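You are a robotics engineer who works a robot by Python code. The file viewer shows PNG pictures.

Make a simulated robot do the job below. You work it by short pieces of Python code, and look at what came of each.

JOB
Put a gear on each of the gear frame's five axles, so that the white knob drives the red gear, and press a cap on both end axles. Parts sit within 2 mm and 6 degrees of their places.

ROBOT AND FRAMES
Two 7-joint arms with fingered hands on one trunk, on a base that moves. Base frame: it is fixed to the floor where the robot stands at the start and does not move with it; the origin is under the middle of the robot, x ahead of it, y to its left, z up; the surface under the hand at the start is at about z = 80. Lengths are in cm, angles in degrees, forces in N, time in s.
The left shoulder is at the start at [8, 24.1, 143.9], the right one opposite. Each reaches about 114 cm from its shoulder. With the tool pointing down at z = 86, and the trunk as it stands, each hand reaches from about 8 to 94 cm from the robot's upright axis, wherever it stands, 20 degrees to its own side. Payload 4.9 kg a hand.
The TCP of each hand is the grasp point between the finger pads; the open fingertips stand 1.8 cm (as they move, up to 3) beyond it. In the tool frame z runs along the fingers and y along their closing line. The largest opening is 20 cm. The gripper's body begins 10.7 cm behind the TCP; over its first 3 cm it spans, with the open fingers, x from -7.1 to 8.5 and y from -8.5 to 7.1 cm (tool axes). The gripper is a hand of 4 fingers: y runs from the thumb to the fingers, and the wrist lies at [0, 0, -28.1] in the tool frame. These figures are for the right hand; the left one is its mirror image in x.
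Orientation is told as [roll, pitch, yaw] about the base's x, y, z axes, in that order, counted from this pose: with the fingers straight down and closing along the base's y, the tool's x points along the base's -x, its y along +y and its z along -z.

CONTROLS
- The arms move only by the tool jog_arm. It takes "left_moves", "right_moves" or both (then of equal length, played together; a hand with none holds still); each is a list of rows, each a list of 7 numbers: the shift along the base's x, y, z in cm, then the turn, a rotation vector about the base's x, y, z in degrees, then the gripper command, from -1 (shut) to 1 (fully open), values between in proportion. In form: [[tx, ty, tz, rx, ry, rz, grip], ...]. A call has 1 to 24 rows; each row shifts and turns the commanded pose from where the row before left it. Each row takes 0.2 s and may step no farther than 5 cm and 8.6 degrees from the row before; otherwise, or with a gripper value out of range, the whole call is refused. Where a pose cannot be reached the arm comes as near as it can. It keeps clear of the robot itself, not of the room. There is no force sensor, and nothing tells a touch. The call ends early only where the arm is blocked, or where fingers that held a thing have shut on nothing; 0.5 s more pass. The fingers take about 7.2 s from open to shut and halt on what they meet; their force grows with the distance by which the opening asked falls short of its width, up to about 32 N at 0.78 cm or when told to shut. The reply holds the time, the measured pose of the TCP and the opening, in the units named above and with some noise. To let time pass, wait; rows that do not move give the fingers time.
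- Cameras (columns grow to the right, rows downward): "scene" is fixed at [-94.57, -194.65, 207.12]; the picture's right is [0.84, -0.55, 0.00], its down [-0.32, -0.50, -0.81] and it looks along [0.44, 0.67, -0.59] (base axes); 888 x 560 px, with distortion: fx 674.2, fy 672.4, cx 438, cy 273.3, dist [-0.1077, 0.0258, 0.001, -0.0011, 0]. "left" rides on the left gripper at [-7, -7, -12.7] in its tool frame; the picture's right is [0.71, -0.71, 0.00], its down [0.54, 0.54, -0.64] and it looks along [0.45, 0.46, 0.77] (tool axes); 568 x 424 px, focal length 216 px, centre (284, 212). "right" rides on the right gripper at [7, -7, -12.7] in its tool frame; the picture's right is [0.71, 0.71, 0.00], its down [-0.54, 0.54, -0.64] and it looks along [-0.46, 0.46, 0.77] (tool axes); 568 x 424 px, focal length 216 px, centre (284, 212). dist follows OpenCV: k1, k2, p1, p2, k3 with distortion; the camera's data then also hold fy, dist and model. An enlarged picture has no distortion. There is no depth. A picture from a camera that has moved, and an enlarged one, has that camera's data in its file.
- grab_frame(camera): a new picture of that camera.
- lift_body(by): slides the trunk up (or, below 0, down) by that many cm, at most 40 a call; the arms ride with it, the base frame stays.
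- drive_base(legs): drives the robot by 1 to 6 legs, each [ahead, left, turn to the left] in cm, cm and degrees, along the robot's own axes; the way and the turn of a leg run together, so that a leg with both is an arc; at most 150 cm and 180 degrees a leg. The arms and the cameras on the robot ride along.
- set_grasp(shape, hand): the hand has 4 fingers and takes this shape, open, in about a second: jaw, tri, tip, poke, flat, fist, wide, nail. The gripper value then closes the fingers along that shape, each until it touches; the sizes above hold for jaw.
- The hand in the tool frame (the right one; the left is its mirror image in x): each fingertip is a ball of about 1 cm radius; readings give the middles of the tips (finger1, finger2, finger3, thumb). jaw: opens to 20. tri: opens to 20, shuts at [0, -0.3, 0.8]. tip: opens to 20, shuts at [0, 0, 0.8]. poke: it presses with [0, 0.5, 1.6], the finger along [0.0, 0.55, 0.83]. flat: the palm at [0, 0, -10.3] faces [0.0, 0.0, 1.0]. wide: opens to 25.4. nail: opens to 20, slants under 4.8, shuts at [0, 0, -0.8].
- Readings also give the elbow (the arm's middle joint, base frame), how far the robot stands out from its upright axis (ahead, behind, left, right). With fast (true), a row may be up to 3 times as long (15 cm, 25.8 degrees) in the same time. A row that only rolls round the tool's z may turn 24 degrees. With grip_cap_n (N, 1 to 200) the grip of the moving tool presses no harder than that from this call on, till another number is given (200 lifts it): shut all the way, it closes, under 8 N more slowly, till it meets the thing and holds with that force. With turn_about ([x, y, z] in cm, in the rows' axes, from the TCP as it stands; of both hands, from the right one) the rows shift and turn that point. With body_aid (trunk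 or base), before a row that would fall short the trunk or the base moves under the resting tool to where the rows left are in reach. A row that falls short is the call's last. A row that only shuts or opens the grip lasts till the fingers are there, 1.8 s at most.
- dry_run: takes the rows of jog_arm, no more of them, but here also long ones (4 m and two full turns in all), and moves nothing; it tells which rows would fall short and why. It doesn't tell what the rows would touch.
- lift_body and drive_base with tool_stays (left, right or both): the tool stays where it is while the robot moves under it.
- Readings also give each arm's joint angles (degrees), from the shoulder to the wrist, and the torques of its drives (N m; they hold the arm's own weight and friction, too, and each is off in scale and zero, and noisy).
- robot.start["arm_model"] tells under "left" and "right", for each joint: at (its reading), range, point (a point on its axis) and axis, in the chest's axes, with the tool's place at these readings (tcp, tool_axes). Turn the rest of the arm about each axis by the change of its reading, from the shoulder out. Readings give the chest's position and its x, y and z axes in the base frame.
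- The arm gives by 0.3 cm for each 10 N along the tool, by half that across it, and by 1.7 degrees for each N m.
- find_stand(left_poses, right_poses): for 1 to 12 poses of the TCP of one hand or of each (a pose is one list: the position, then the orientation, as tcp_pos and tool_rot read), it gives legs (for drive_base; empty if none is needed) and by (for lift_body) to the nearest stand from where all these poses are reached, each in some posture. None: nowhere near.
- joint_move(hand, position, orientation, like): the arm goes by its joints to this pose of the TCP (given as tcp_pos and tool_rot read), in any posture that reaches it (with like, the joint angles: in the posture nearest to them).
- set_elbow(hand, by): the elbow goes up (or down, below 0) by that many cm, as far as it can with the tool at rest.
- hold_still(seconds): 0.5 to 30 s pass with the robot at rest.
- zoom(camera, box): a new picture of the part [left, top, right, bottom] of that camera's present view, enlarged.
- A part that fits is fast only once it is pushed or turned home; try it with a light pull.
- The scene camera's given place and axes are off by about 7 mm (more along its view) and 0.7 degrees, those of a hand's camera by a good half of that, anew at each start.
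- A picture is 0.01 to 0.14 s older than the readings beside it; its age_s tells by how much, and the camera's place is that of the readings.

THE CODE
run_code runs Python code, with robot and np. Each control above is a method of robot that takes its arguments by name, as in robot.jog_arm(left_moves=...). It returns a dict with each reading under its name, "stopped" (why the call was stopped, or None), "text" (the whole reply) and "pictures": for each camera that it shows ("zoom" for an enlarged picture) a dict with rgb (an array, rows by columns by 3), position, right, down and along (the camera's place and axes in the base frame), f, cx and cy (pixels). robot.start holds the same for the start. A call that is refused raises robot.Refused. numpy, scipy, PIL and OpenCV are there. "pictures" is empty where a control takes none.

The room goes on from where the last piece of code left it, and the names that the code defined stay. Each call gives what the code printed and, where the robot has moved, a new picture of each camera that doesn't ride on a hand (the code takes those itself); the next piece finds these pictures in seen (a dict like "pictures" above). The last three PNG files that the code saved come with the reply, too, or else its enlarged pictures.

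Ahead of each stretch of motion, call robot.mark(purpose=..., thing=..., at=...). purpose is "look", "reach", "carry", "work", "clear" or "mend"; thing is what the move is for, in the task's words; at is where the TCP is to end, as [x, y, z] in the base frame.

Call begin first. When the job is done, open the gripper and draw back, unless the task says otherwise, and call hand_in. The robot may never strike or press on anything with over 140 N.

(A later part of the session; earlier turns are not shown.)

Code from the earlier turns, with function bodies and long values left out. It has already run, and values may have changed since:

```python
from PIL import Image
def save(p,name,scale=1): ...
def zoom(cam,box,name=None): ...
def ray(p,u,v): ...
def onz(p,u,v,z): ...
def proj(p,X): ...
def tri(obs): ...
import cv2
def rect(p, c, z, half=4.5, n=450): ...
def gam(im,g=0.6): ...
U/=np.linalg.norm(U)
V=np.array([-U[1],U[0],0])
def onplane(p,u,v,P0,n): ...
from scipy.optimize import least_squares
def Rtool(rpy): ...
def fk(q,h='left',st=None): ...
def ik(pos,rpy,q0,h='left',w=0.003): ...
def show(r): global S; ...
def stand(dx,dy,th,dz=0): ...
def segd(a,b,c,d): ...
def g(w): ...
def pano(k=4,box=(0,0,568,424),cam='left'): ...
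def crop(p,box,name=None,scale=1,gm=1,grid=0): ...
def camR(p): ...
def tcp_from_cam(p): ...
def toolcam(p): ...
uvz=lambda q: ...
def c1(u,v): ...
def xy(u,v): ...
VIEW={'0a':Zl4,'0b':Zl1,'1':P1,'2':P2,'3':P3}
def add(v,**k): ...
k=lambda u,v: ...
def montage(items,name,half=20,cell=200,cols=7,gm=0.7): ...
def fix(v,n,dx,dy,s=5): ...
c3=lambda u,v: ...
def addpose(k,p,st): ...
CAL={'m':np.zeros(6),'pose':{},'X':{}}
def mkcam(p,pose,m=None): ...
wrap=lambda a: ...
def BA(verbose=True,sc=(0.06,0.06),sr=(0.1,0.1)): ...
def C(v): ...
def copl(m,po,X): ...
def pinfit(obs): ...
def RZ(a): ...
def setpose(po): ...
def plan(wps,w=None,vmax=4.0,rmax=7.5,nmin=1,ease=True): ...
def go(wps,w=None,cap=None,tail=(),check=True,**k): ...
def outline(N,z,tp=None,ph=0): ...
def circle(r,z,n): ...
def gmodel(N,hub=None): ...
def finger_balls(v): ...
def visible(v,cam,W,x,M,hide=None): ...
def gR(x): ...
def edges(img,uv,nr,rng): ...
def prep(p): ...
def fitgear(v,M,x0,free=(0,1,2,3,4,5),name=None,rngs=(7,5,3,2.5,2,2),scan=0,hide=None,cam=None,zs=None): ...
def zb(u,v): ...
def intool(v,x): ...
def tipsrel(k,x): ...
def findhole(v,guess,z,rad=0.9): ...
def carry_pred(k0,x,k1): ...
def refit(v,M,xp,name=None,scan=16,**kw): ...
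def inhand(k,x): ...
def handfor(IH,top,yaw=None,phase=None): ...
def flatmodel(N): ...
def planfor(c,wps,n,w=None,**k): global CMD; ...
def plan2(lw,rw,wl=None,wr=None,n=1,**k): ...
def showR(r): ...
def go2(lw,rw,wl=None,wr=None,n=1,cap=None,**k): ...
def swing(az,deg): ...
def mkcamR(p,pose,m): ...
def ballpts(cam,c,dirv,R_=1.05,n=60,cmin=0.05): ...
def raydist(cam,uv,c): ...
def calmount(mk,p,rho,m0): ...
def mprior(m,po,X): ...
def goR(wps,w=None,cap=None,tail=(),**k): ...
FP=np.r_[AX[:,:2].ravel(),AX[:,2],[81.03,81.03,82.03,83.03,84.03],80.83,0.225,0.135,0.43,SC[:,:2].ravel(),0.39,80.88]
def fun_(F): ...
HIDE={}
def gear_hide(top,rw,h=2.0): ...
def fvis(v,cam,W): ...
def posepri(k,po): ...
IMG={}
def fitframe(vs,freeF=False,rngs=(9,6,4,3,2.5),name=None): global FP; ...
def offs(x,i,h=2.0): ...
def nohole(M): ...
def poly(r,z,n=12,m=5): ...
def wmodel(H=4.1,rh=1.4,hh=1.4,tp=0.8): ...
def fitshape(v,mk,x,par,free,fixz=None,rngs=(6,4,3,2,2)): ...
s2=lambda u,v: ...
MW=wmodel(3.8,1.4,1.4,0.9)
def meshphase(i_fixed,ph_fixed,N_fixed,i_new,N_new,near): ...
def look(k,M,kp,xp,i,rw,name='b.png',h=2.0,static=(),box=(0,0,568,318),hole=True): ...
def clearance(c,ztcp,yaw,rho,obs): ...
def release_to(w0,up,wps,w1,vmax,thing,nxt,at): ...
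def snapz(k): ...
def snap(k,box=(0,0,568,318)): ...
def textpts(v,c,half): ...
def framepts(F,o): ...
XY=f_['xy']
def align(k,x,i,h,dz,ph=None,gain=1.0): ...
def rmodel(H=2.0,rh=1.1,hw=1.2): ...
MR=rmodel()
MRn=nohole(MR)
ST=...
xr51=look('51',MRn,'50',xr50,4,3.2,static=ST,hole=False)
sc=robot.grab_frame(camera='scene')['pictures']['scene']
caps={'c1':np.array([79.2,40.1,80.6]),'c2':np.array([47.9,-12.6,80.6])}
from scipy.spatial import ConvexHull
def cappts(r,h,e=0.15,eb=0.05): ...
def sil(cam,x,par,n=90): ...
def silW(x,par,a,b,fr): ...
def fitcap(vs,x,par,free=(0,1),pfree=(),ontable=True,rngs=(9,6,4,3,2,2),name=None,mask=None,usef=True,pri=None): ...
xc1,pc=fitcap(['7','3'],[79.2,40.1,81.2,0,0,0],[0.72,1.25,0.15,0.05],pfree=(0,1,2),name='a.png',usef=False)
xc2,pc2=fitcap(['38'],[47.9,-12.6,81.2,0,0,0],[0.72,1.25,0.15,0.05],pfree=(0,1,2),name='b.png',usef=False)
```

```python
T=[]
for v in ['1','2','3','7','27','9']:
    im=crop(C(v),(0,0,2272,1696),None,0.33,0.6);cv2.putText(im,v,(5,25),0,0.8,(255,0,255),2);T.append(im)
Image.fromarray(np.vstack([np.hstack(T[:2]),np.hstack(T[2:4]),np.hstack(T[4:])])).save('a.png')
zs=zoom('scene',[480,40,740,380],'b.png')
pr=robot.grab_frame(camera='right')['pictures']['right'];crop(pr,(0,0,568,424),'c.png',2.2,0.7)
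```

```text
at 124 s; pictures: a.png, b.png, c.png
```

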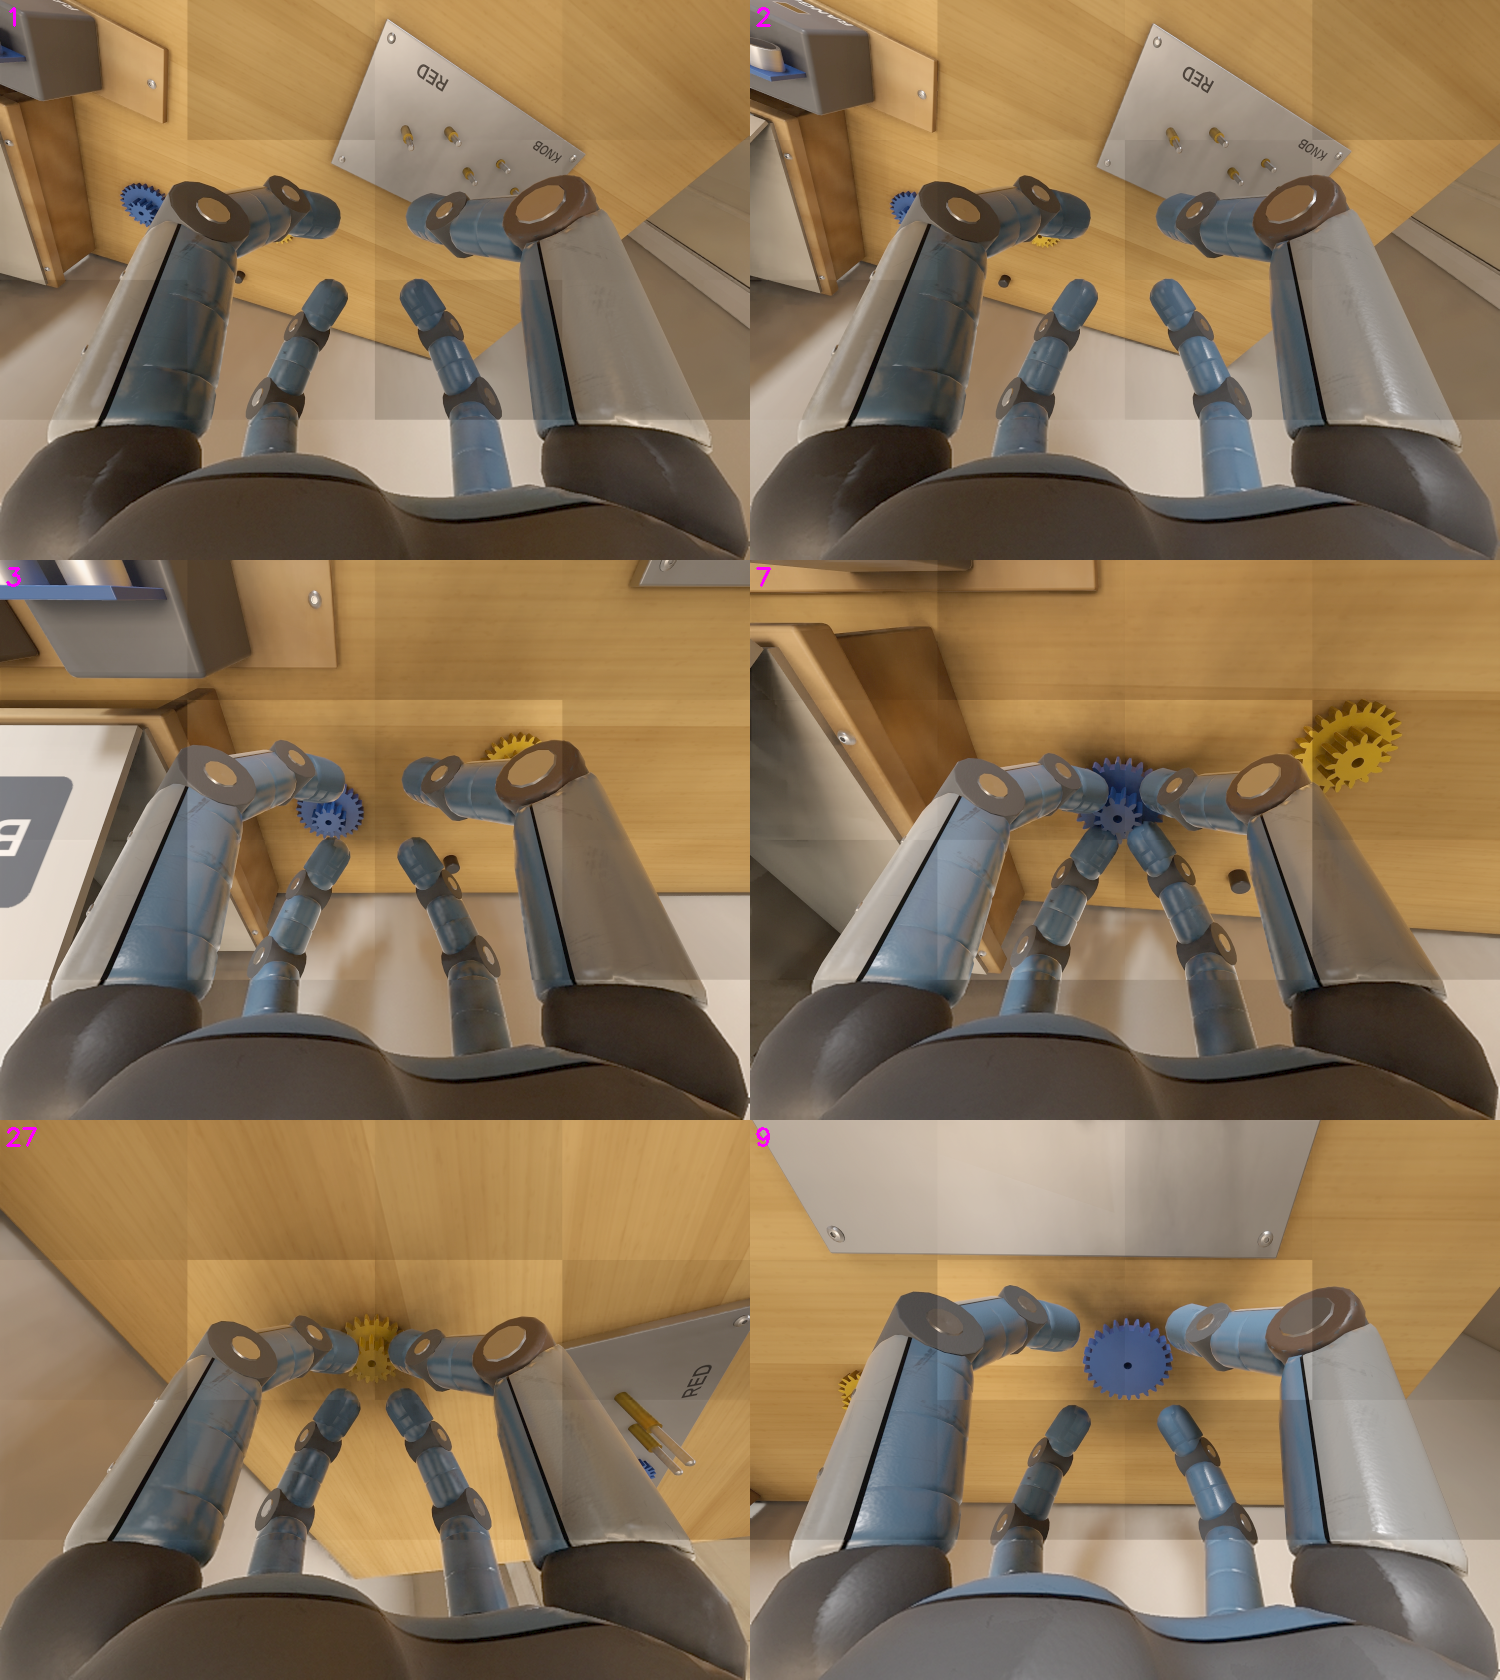

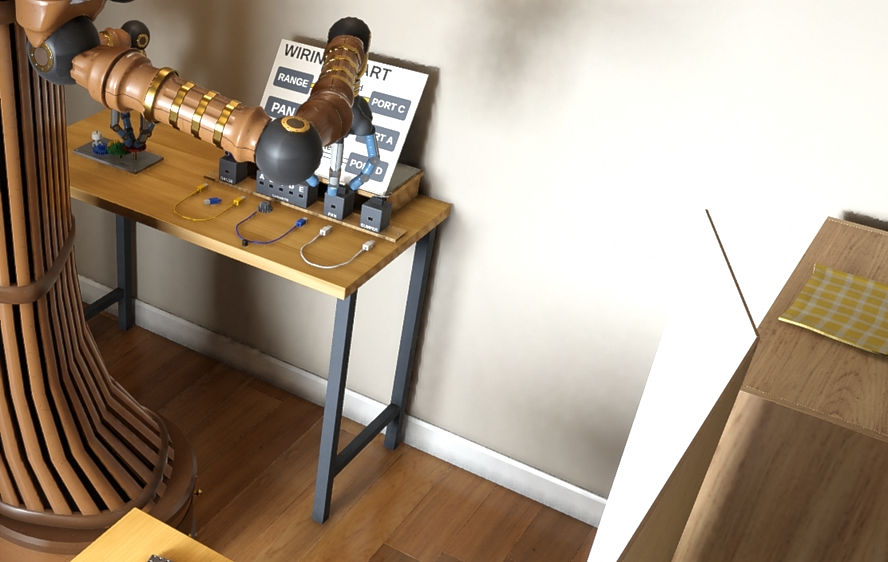

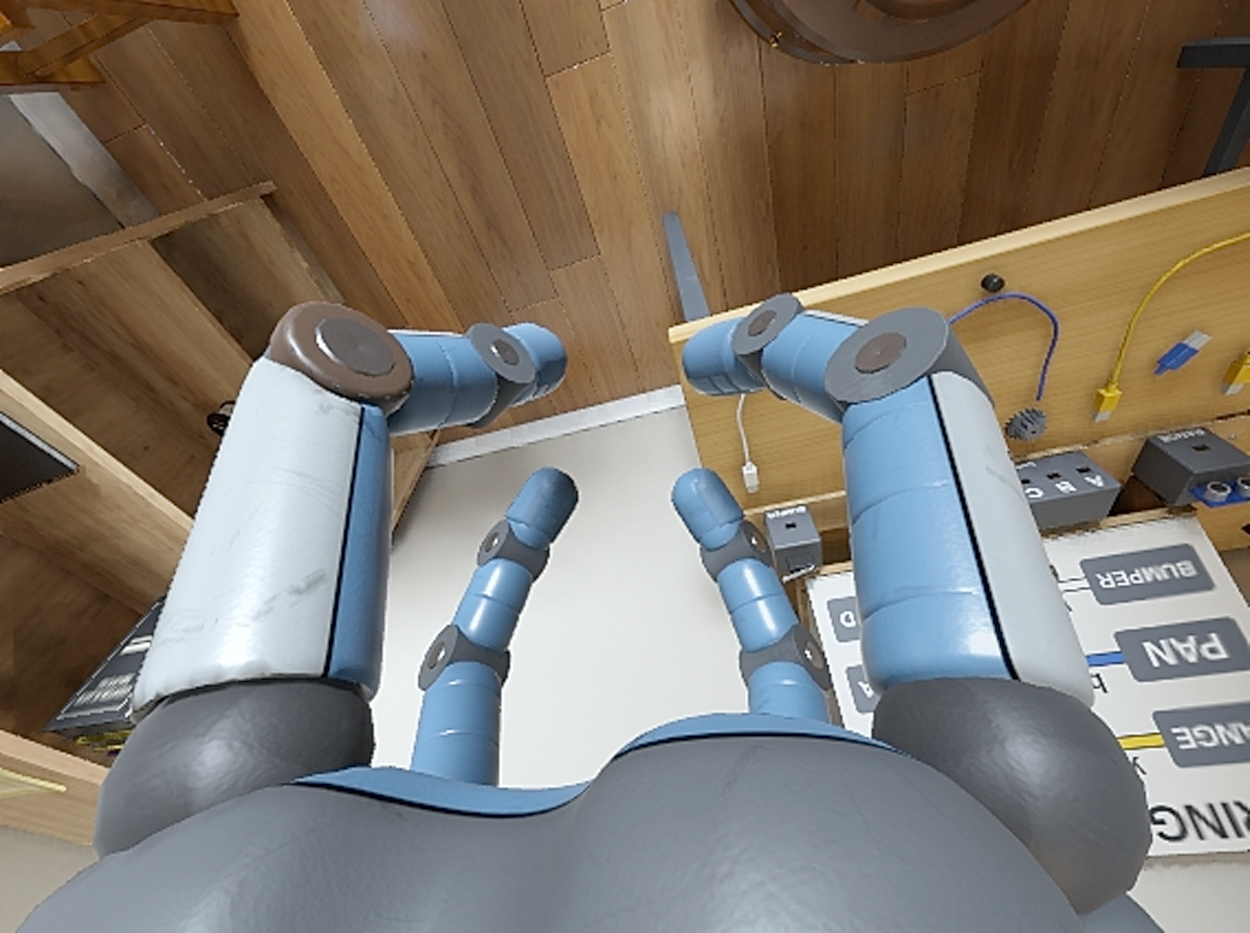

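```python
z1=zoom('scene',[580,130,660,190]);crop(z1,(0,0,888,700),'a.png',1.3,1.3)
z2=zoom('scene',[560,270,660,350]);crop(z2,(0,0,888,700),'b.png',1.3,0.8)
z3=zoom('right',[240,130,360,220]);crop(z3,(0,0,568,424),'c.png',2.2,1)
print(z1['rgb'].shape,z2['rgb'].shape,z3['rgb'].shape)
U3=np.r_[U[:2],0];V3=np.r_[V[:2],0]
for v in ['3','7','2','1','27','9','42']:
    cam=C(v);img=prep(cam)
    vv=np.arange(-2,45,1.0);W=np.array([U3*92.2+V3*a+[0,0,80] for a in vv]);uv=proj(cam,W);t=proj(cam,W+V3*.01)-uv;t/=np.linalg.norm(t,axis=1)[:,None];nr=np.c_[-t[:,1],t[:,0]]
    ok=visible(v,cam,W,np.zeros(6),{'P':W,'occ':[]});d,G=edges(img,uv[ok],nr[ok],14);Q=np.array([onz(cam,*q,80) for q in uv[ok]+nr[ok]*d[:,None]])
    print(v,[(round(q@V3),round(float(q@U3),2)) for q,g_ in zip(Q,G) if g_>15][::3])
print(xc1[:3]@U3,xc1[:3]@V3,U,V)
```

```text
(562, 888, 3) (562, 888, 3) (424, 568, 3)
3 [(1, 92.87), (4, 92.86), (7, 92.84), (15, 92.84), (36, 92.85), (39, 92.85), (43, 92.85)]
7 [(1, 92.83), (4, 92.82), (12, 92.83), (29, 92.81), (32, 92.8)]
2 [(14, 92.86), (17, 92.86), (27, 92.86), (30, 92.86), (33, 92.87), (36, 92.88), (39, 92.88), (42, 92.88)]
1 [(-2, 92.85), (18, 92.88), (21, 92.91), (31, 92.9), (34, 92.91), (37, 92.91), (40, 92.92), (43, 92.93)]
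27 [(39, 92.96)]
9 [(-3, 92.93), (28, 93.02), (31, 93.02), (34, 93.03), (37, 93.05), (40, 93.04)]
42 [(4, 92.88), (7, 92.89), (10, 92.89)]
87.82954248897276 12.52069769684835 [0.95 0.32 0.  ] [-0.32  0.95  0.  ]
at 124 s; pictures: a.png, b.png, c.png
```

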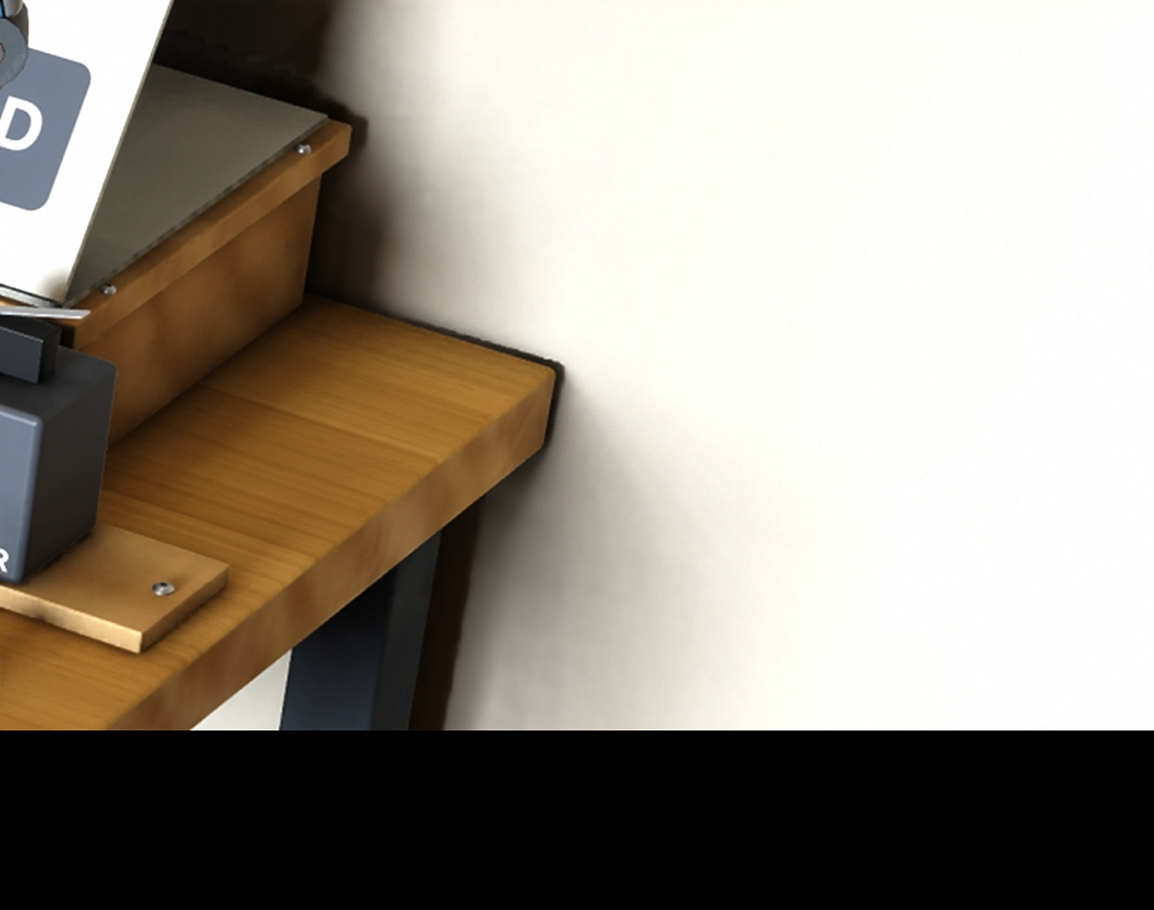

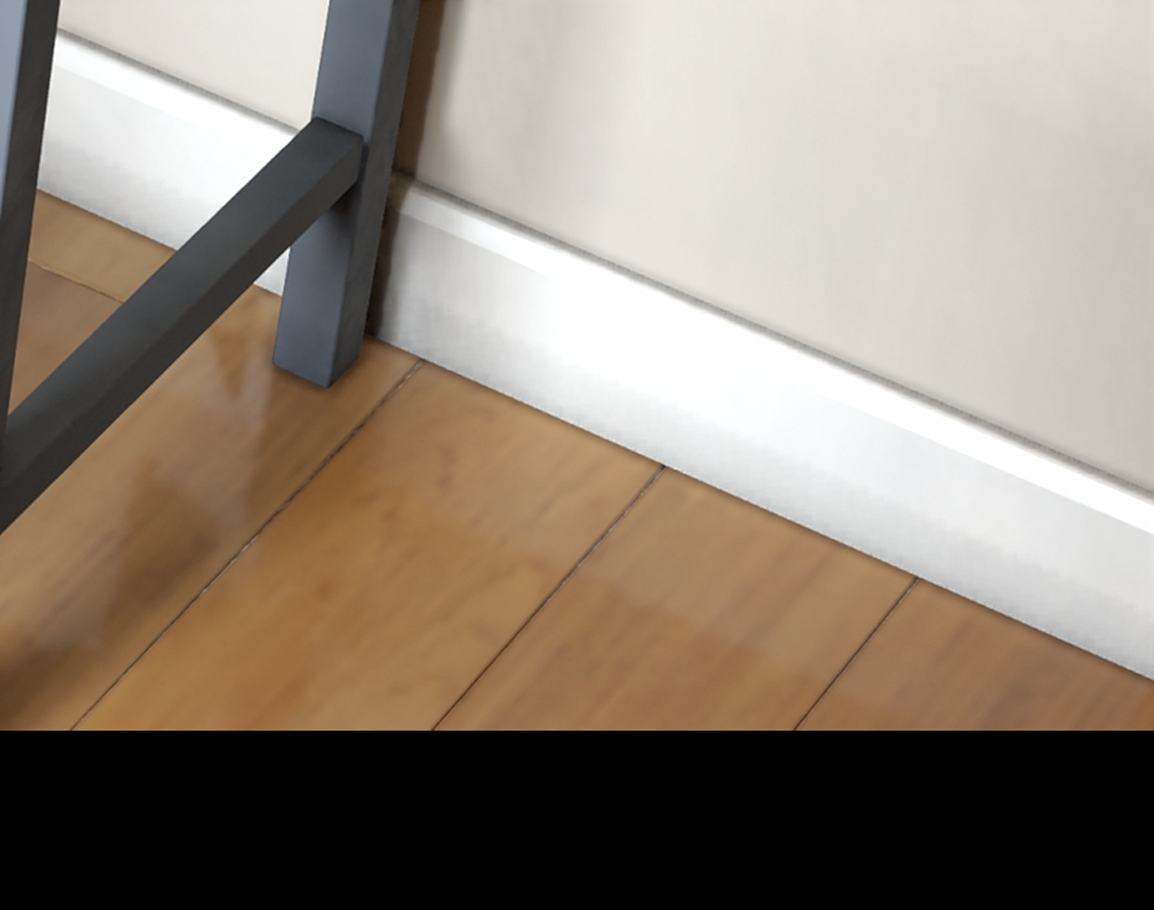

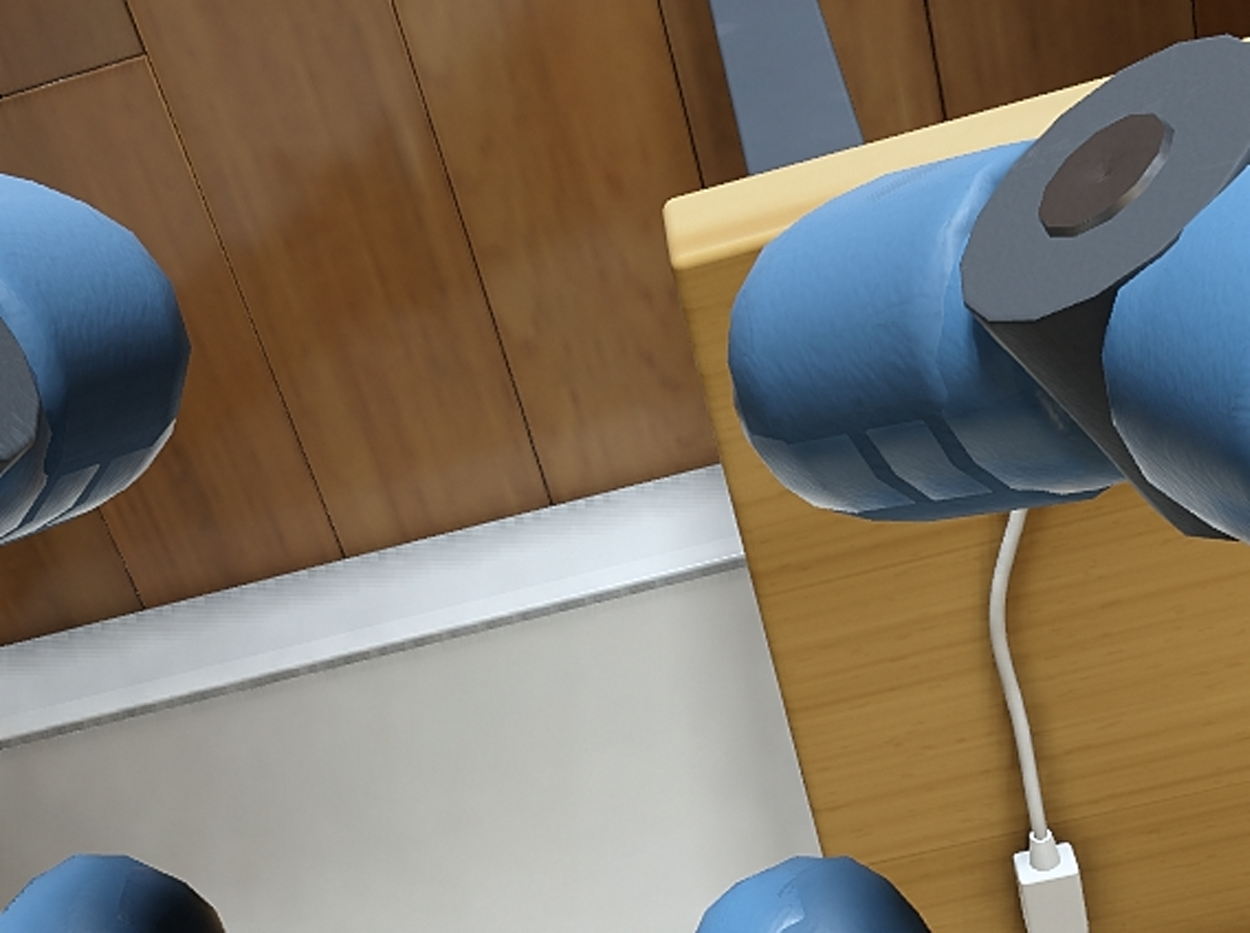

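```python
print({k:CAL['pose'][k].round(1).tolist() for k in ['3','7','27','35','36','37','38','44','45']})
z3=zoom('right',[410,100,490,160])
print(onz(pr,993/2.2,283/2.2,80.7))
A=rect(C('38'),xc2[:2],80.15,5,600);B=rect(z3,xc2[:2],80.15,5,600)
Image.fromarray(np.hstack([A,B])).save('a.png')
print(MR['occ'],MW['occ'])
print(ST)
```

```text
{'3': [72.1, 29.6, 88.0, -0.0, 0.3, -116.0], '7': [75.6, 29.9, 83.6, 3.6, -3.7, -116.5], '27': [68.6, 39.3, 84.6, 0.2, 0.1, -43.0], '35': [57.2, -13.8, 84.6, 0.1, -0.1, -66.8], '36': [57.2, -13.5, 82.7, 0.2, -0.1, -66.6], '37': [57.2, -13.5, 82.6, 0.2, -0.2, -66.6], '38': [57.1, -13.0, 85.3, 0.1, -0.1, -66.8], '44': [48.4, 22.3, 84.7, 0.1, 0.2, -89.6], '45': [48.4, 22.2, 82.5, 0.1, 0.2, -89.6]}
[ 47.83 -12.57  80.7 ]
[(1.1, -1.2, 0)] [(1.3099999999999998, -1.7, 0)]
[(array([45.79, 51.59, 82.95]), 1.45), (array([45.79, 51.59, 82.35]), 1.45), (array([45.79, 51.59, 81.75]), 2.9), (array([45.79, 51.59, 80.95]), 2.9), (array([46.2 , 55.39, 84.8 ]), 1.45), (array([46.2 , 55.39, 84.1 ]), 1.45), (array([46.2 , 55.39, 83.4 ]), 1.45), (array([46.2 , 55.39, 81.9 ]), 1.45), (array([46.2 , 55.39, 81.  ]), 1.45), (array([46.2 , 55.39, 82.7 ]), 0.7), (array([48.7 , 49.84, 83.95]), 1.45), (array([48.7 , 49.84, 83.35]), 1.45), (array([48.7 , 49.84, 82.75]), 2.5), (array([48.7 , 49.84, 81.95]), 2.5), (array([47.8 , 45.33, 84.94]), 1.45), (array([47.8 , 45.33, 84.34]), 1.45), (array([47.8 , 45.33, 83.74]), 3.7), (array([47.8 , 45.33, 82.94]), 3.7)]
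at 124 s; pictures: a.png
```

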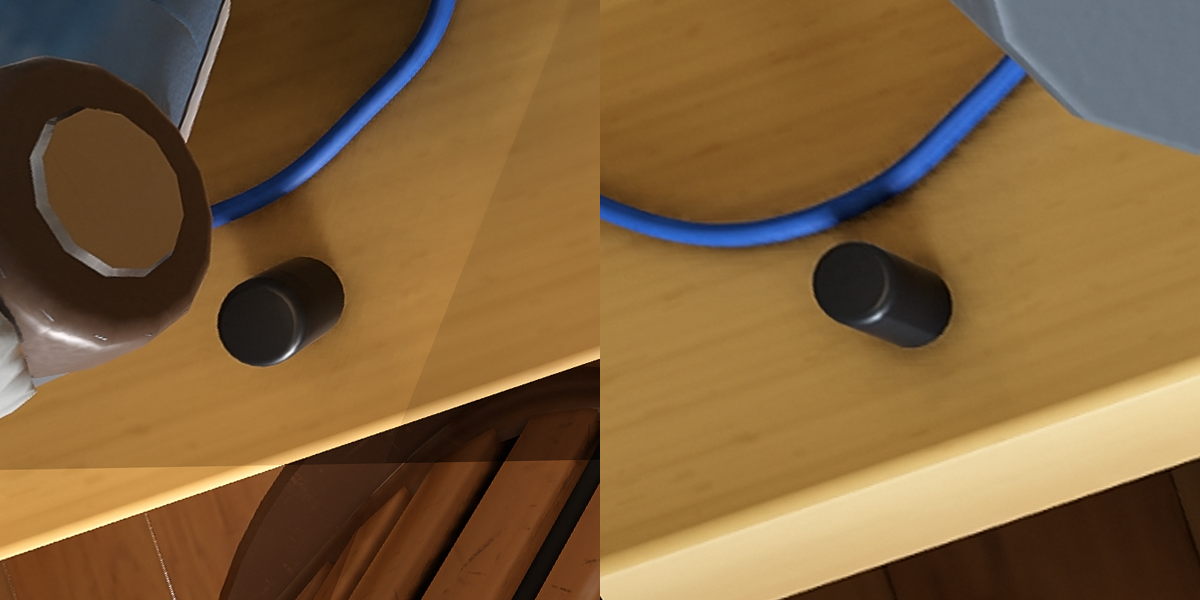

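```python
f_=fun_(FP)
print(f_['tz'],f_['cz'])
obs={'ax3':(XY[3],0.25,f_['tz'][3]),'g':(XY[3],1.45,85.0)}
cl=clearance(XY[4],86.65,-95,2.45,obs);print(cl);assert min(cl.values())>0.1
hov=np.r_[xc2[:2],84.3]
rows,*_=plan([([50.7,42.2,90.3],None),([49,-3,89],RZ(-113)),(hov+[0,2,1.5],None),(hov,None)],2.4)
print(robot.dry_run(left_moves=rows)['text'],len(rows))
release_to(2.8,3.6,None,None,None,'red gear',None,None)
p=snap('52');HIDE['52']=ST+[(np.r_[XY[4],86.0],1.2),(np.r_[XY[4],84.8],3.5),(np.r_[XY[4],84.0],3.5)]
fitframe(['52'],rngs=(10,7,4,3,2))
xR=fitgear('52z',MRn,xr51-[0,0,0.15,0,0,0],name='b.png',scan=8);offs(xR,4)
crop(p,(0,0,2272,1300),'a.png',0.6,0.7)
```

```text
[85.74 83.29 84.24 85.25 86.85] [81.04 81.05 82.04 83.04 84.04]
{'ax3': 1.65, 'g': 0.63}
every row is in reach
left fingertips at the last pose, as now bent (base frame): [[47.4, -14.1, 83.7], [49.6, -13.2, 83.7], [48.8, -10.9, 83.6], [46.4, -11.9, 83.6]] 16
t 126.2 stopped None | L [51.03, 42.12, 90.29] [-0.4, 0.1, -95.0] w 2.89 
 tips [[-2.38, -0.04, 0.83], [-0.05, 2.37, 0.79], [2.4, 0.03, 0.79], [0.0, -2.42, 0.82]] 
 q [-15.2, -55.5, 75.8, 117.6, 53.1, -94.9, -6.0] tau [-1.02, -22.78, 7.95, 5.53, 0.07, -0.14, 0.27]
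view 52 pose [ 51.02  42.08  90.23  -0.23   0.14 -94.98]
 frame 52 n 169 feat [4, 6, 7, 9, 10] med 0.34 pose [50.911, 42.149, 90.175, -0.203, 0.222, -94.993] sd [0.018, 0.01, 0.02] d_read [-0.11  0.06 -0.07]
fit 52z [50.67, 42.269, 85.974, -0.181, 0.183, -9.274] sd [0.007, 0.006, 0.017, 0.128, 0.122, 0.052] n 208 med 0.19
 bottom-axle [-0.029, -0.009] top-axle [-0.022, -0.003] over tip -2.877 over collar -0.07
at 126 s; pictures: scene, b.png, a.png
```

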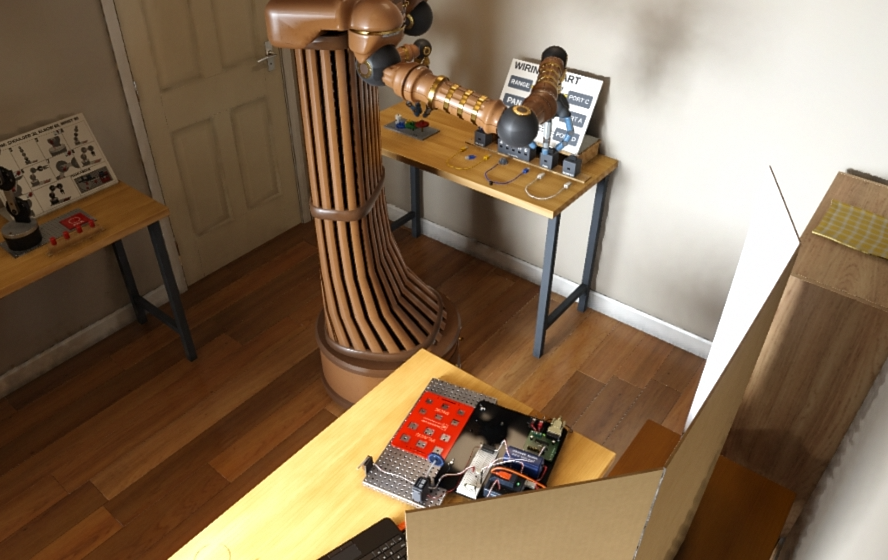

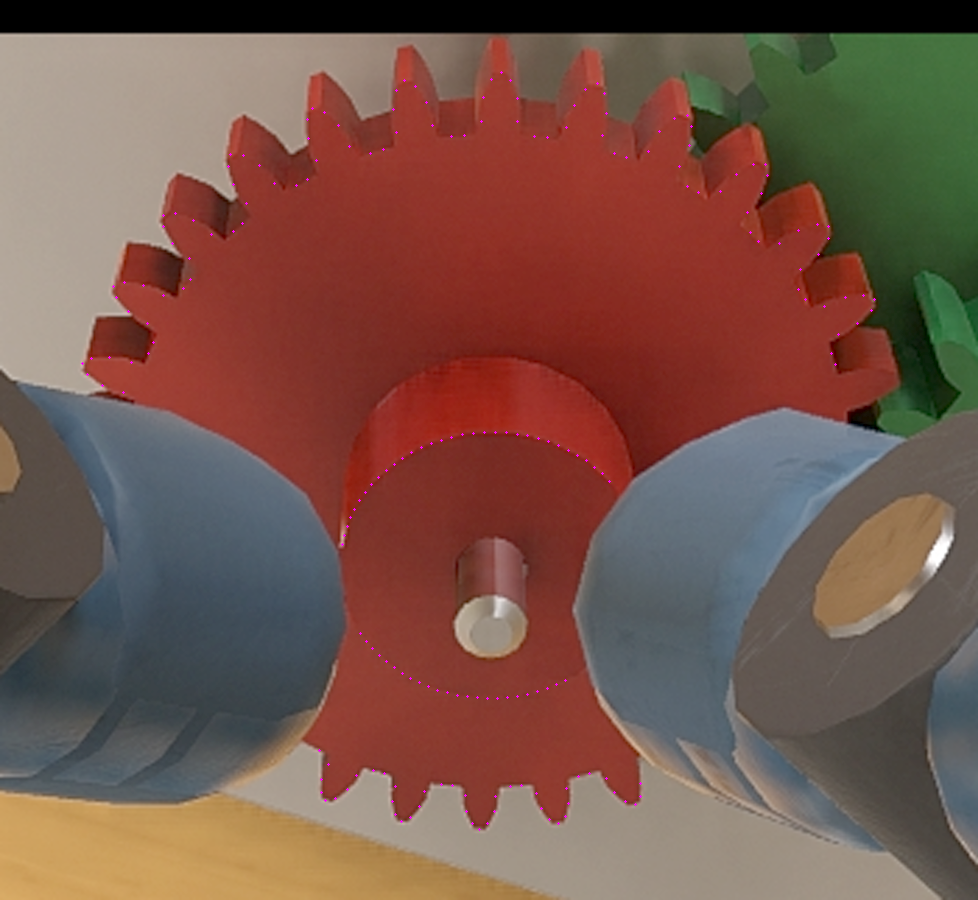

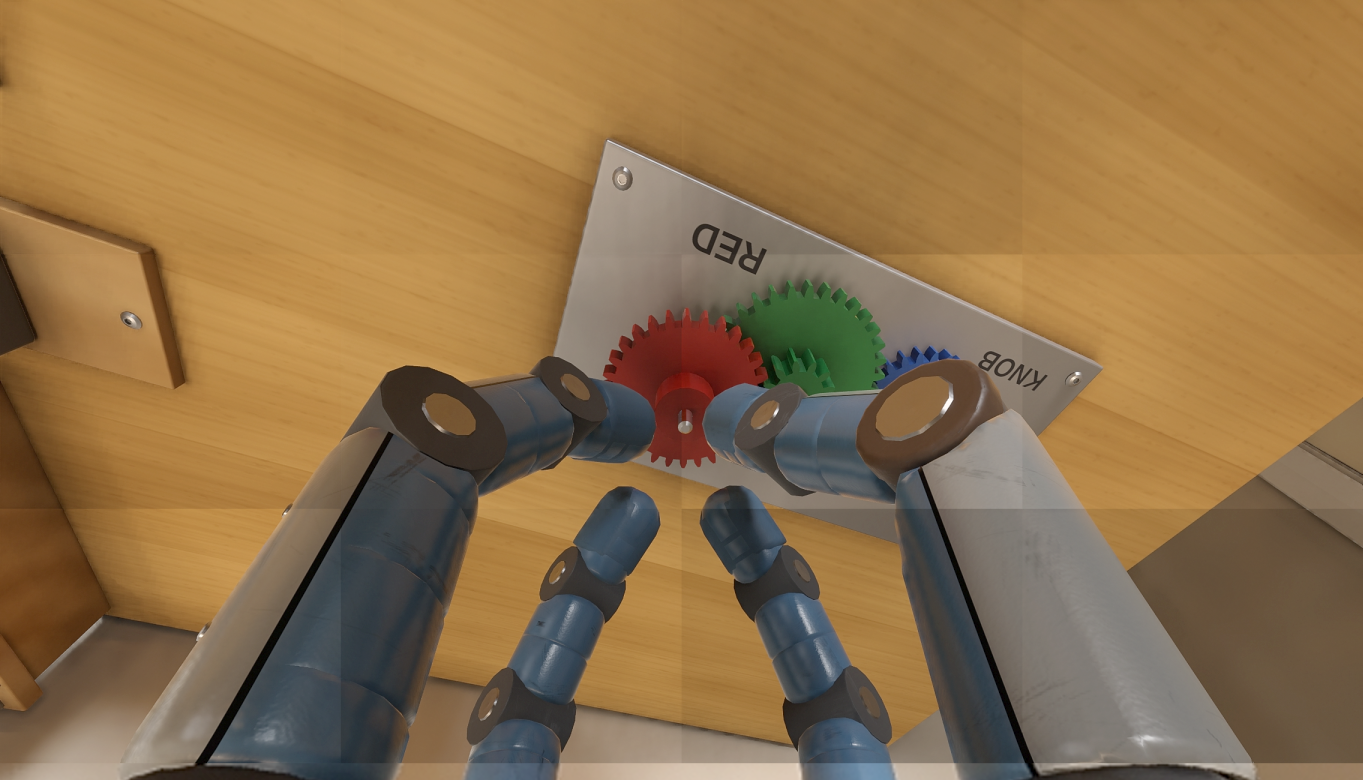

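```python
ST=list(HIDE['52']);setpose(CAL['pose']['52'])
robot.mark(purpose='reach',thing='cap',at=[float(xc2[0]),float(xc2[1]),81.85])
hov=np.r_[xc2[:2],84.0]
go([([48.5,-4,88.5],RZ(-113)),(hov+[0.1,1.6,1.8],None),(hov,None)],2.3,vmax=[4.6,3.5,1.8])
p=snap('53');crop(p,(0,0,2272,1300),'a.png',0.6,0.7)
xc2,pc2=fitcap(['53z'],xc2,[0.69,1.36,0.14,0.05],pfree=(0,1),name='b.png',rngs=(14,9,6,4,3,2,2))
```

```text
t 129.7 stopped None | L [47.92, -12.36, 84.07] [0.1, -0.1, -112.5] w 2.32 
 tips [[-2.06, 0.03, 0.79], [-0.04, 2.11, 0.79], [2.06, -0.04, 0.77], [0.0, -2.09, 0.81]] 
 q [-35.3, -24.6, 29.9, 132.7, 12.8, -110.1, 33.0] tau [0.04, -1.77, 1.01, 8.4, 0.06, 0.1, 0.29]
 rows 15 cmd [ 47.97 -12.44  84.  ] [   0.    0. -113.] err [-0.05  0.08  0.07]
view 53 pose [  47.86  -12.33   83.99    0.19   -0.12 -112.47]
cap ['53z'] [48.1, -12.343, 81.452, 0.0, 0.0, 0.0] [0.671, 1.452, 0.14, 0.05] sd [0.016, 0.006, 0.014, 0.046] n 48 med 0.17
at 130 s; pictures: scene, a.png, b.png
```

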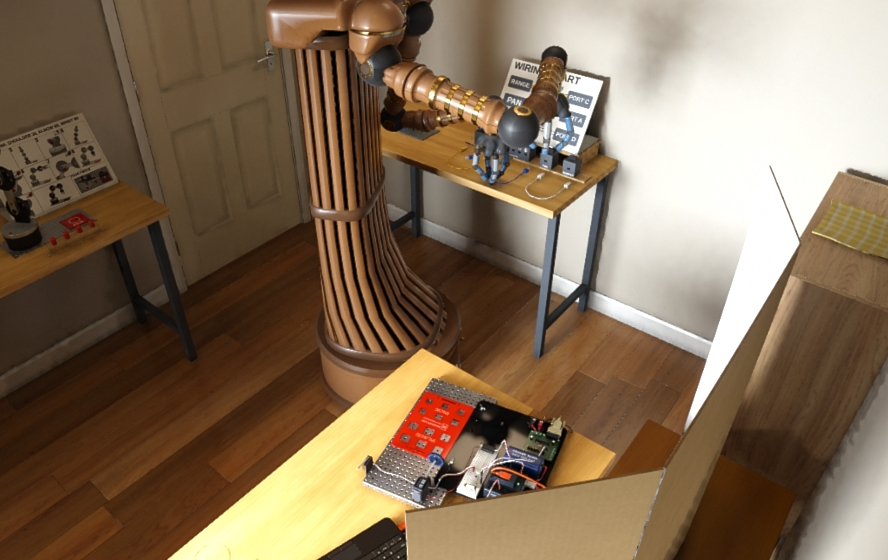

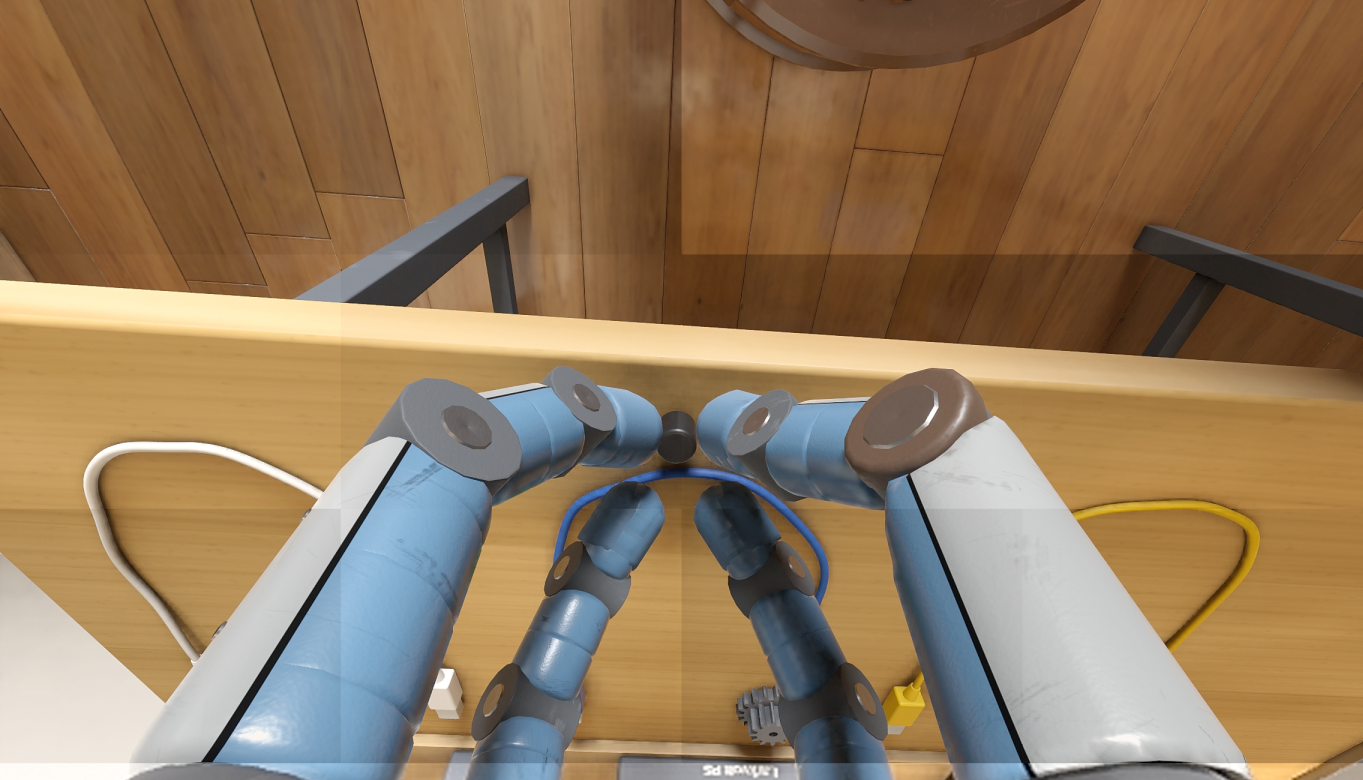

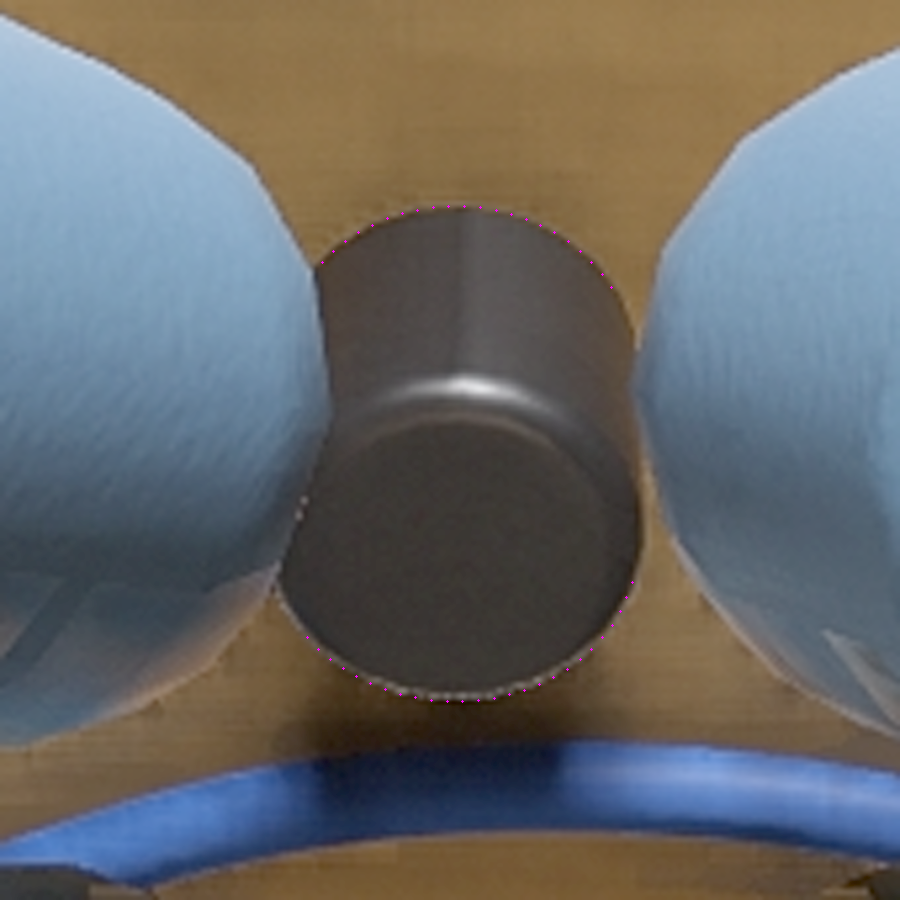

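```python
PC=[0.69,1.39,0.14,0.05]
xc2,_=fitcap(['53z'],xc2,PC)
setpose(CAL['pose']['53'])
R_=RZ(-112.6)
go([(np.r_[xc2[:2],83.2],R_),(np.r_[xc2[:2],81.9],None)],2.3,vmax=0.7)
p=snap('54')
xc2b,pc2=fitcap(['54z'],xc2,PC,pfree=(0,1),name='b.png',rngs=(14,9,6,4,3,2,2))
xc2b,_=fitcap(['54z'],xc2,PC,free=(0,1,2),ontable=False,rngs=(14,9,6,4,3,2,2))
print(intool('54',xc2b))
xc2b,_=fitcap(['54z'],xc2,PC,rngs=(14,9,6,4,3,2,2))
print(intool('54',xc2b));crop(C('54z'),(0,0,568,424),'a.png',2,0.7)
zoom('scene',[455,160,525,204],'c.png')
```

```text
cap ['53z'] [48.121, -12.337, 81.39, 0.0, 0.0, 0.0] [0.69, 1.39, 0.14, 0.05] sd [0.003, 0.005] n 48 med 0.16
t 131.0 stopped None | L [48.23, -12.54, 82.09] [0.1, -0.1, -113.0] w 2.32 
 tips [[-2.06, 0.03, 0.79], [-0.04, 2.11, 0.79], [2.06, -0.04, 0.77], [0.0, -2.09, 0.81]] 
 q [-35.3, -24.7, 29.5, 129.8, 12.6, -107.3, 32.2] tau [-0.21, -1.22, 1.03, 8.62, 0.02, 0.02, 0.32]
 rows 5 cmd [ 48.12 -12.34  81.9 ] [   0.     0.  -112.6] err [ 0.11 -0.2   0.19]
view 54 pose [  48.2   -12.53   82.06    0.08   -0.1  -112.97]
cap ['54z'] [48.157, -12.362, 81.455, 0.0, 0.0, 0.0] [0.676, 1.455, 0.14, 0.05] sd [0.006, 0.004, 0.004, 0.014] n 73 med 0.25
cap ['54z'] [48.125, -12.371, 81.473, 0.0, 0.0, 0.0] [0.69, 1.39, 0.14, 0.05] sd [0.022, 0.009, 0.032] n 72 med 0.34
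(array([ 0.12, -0.13,  0.58]), array([-0.,  0., -1.]))
cap ['54z'] [48.184, -12.351, 81.39, 0.0, 0.0, 0.0] [0.69, 1.39, 0.14, 0.05] sd [0.005, 0.004] n 72 med 0.5
(array([ 0.16, -0.09,  0.67]), array([-0.,  0., -1.]))
at 131 s; pictures: scene, b.png, a.png, c.png
```

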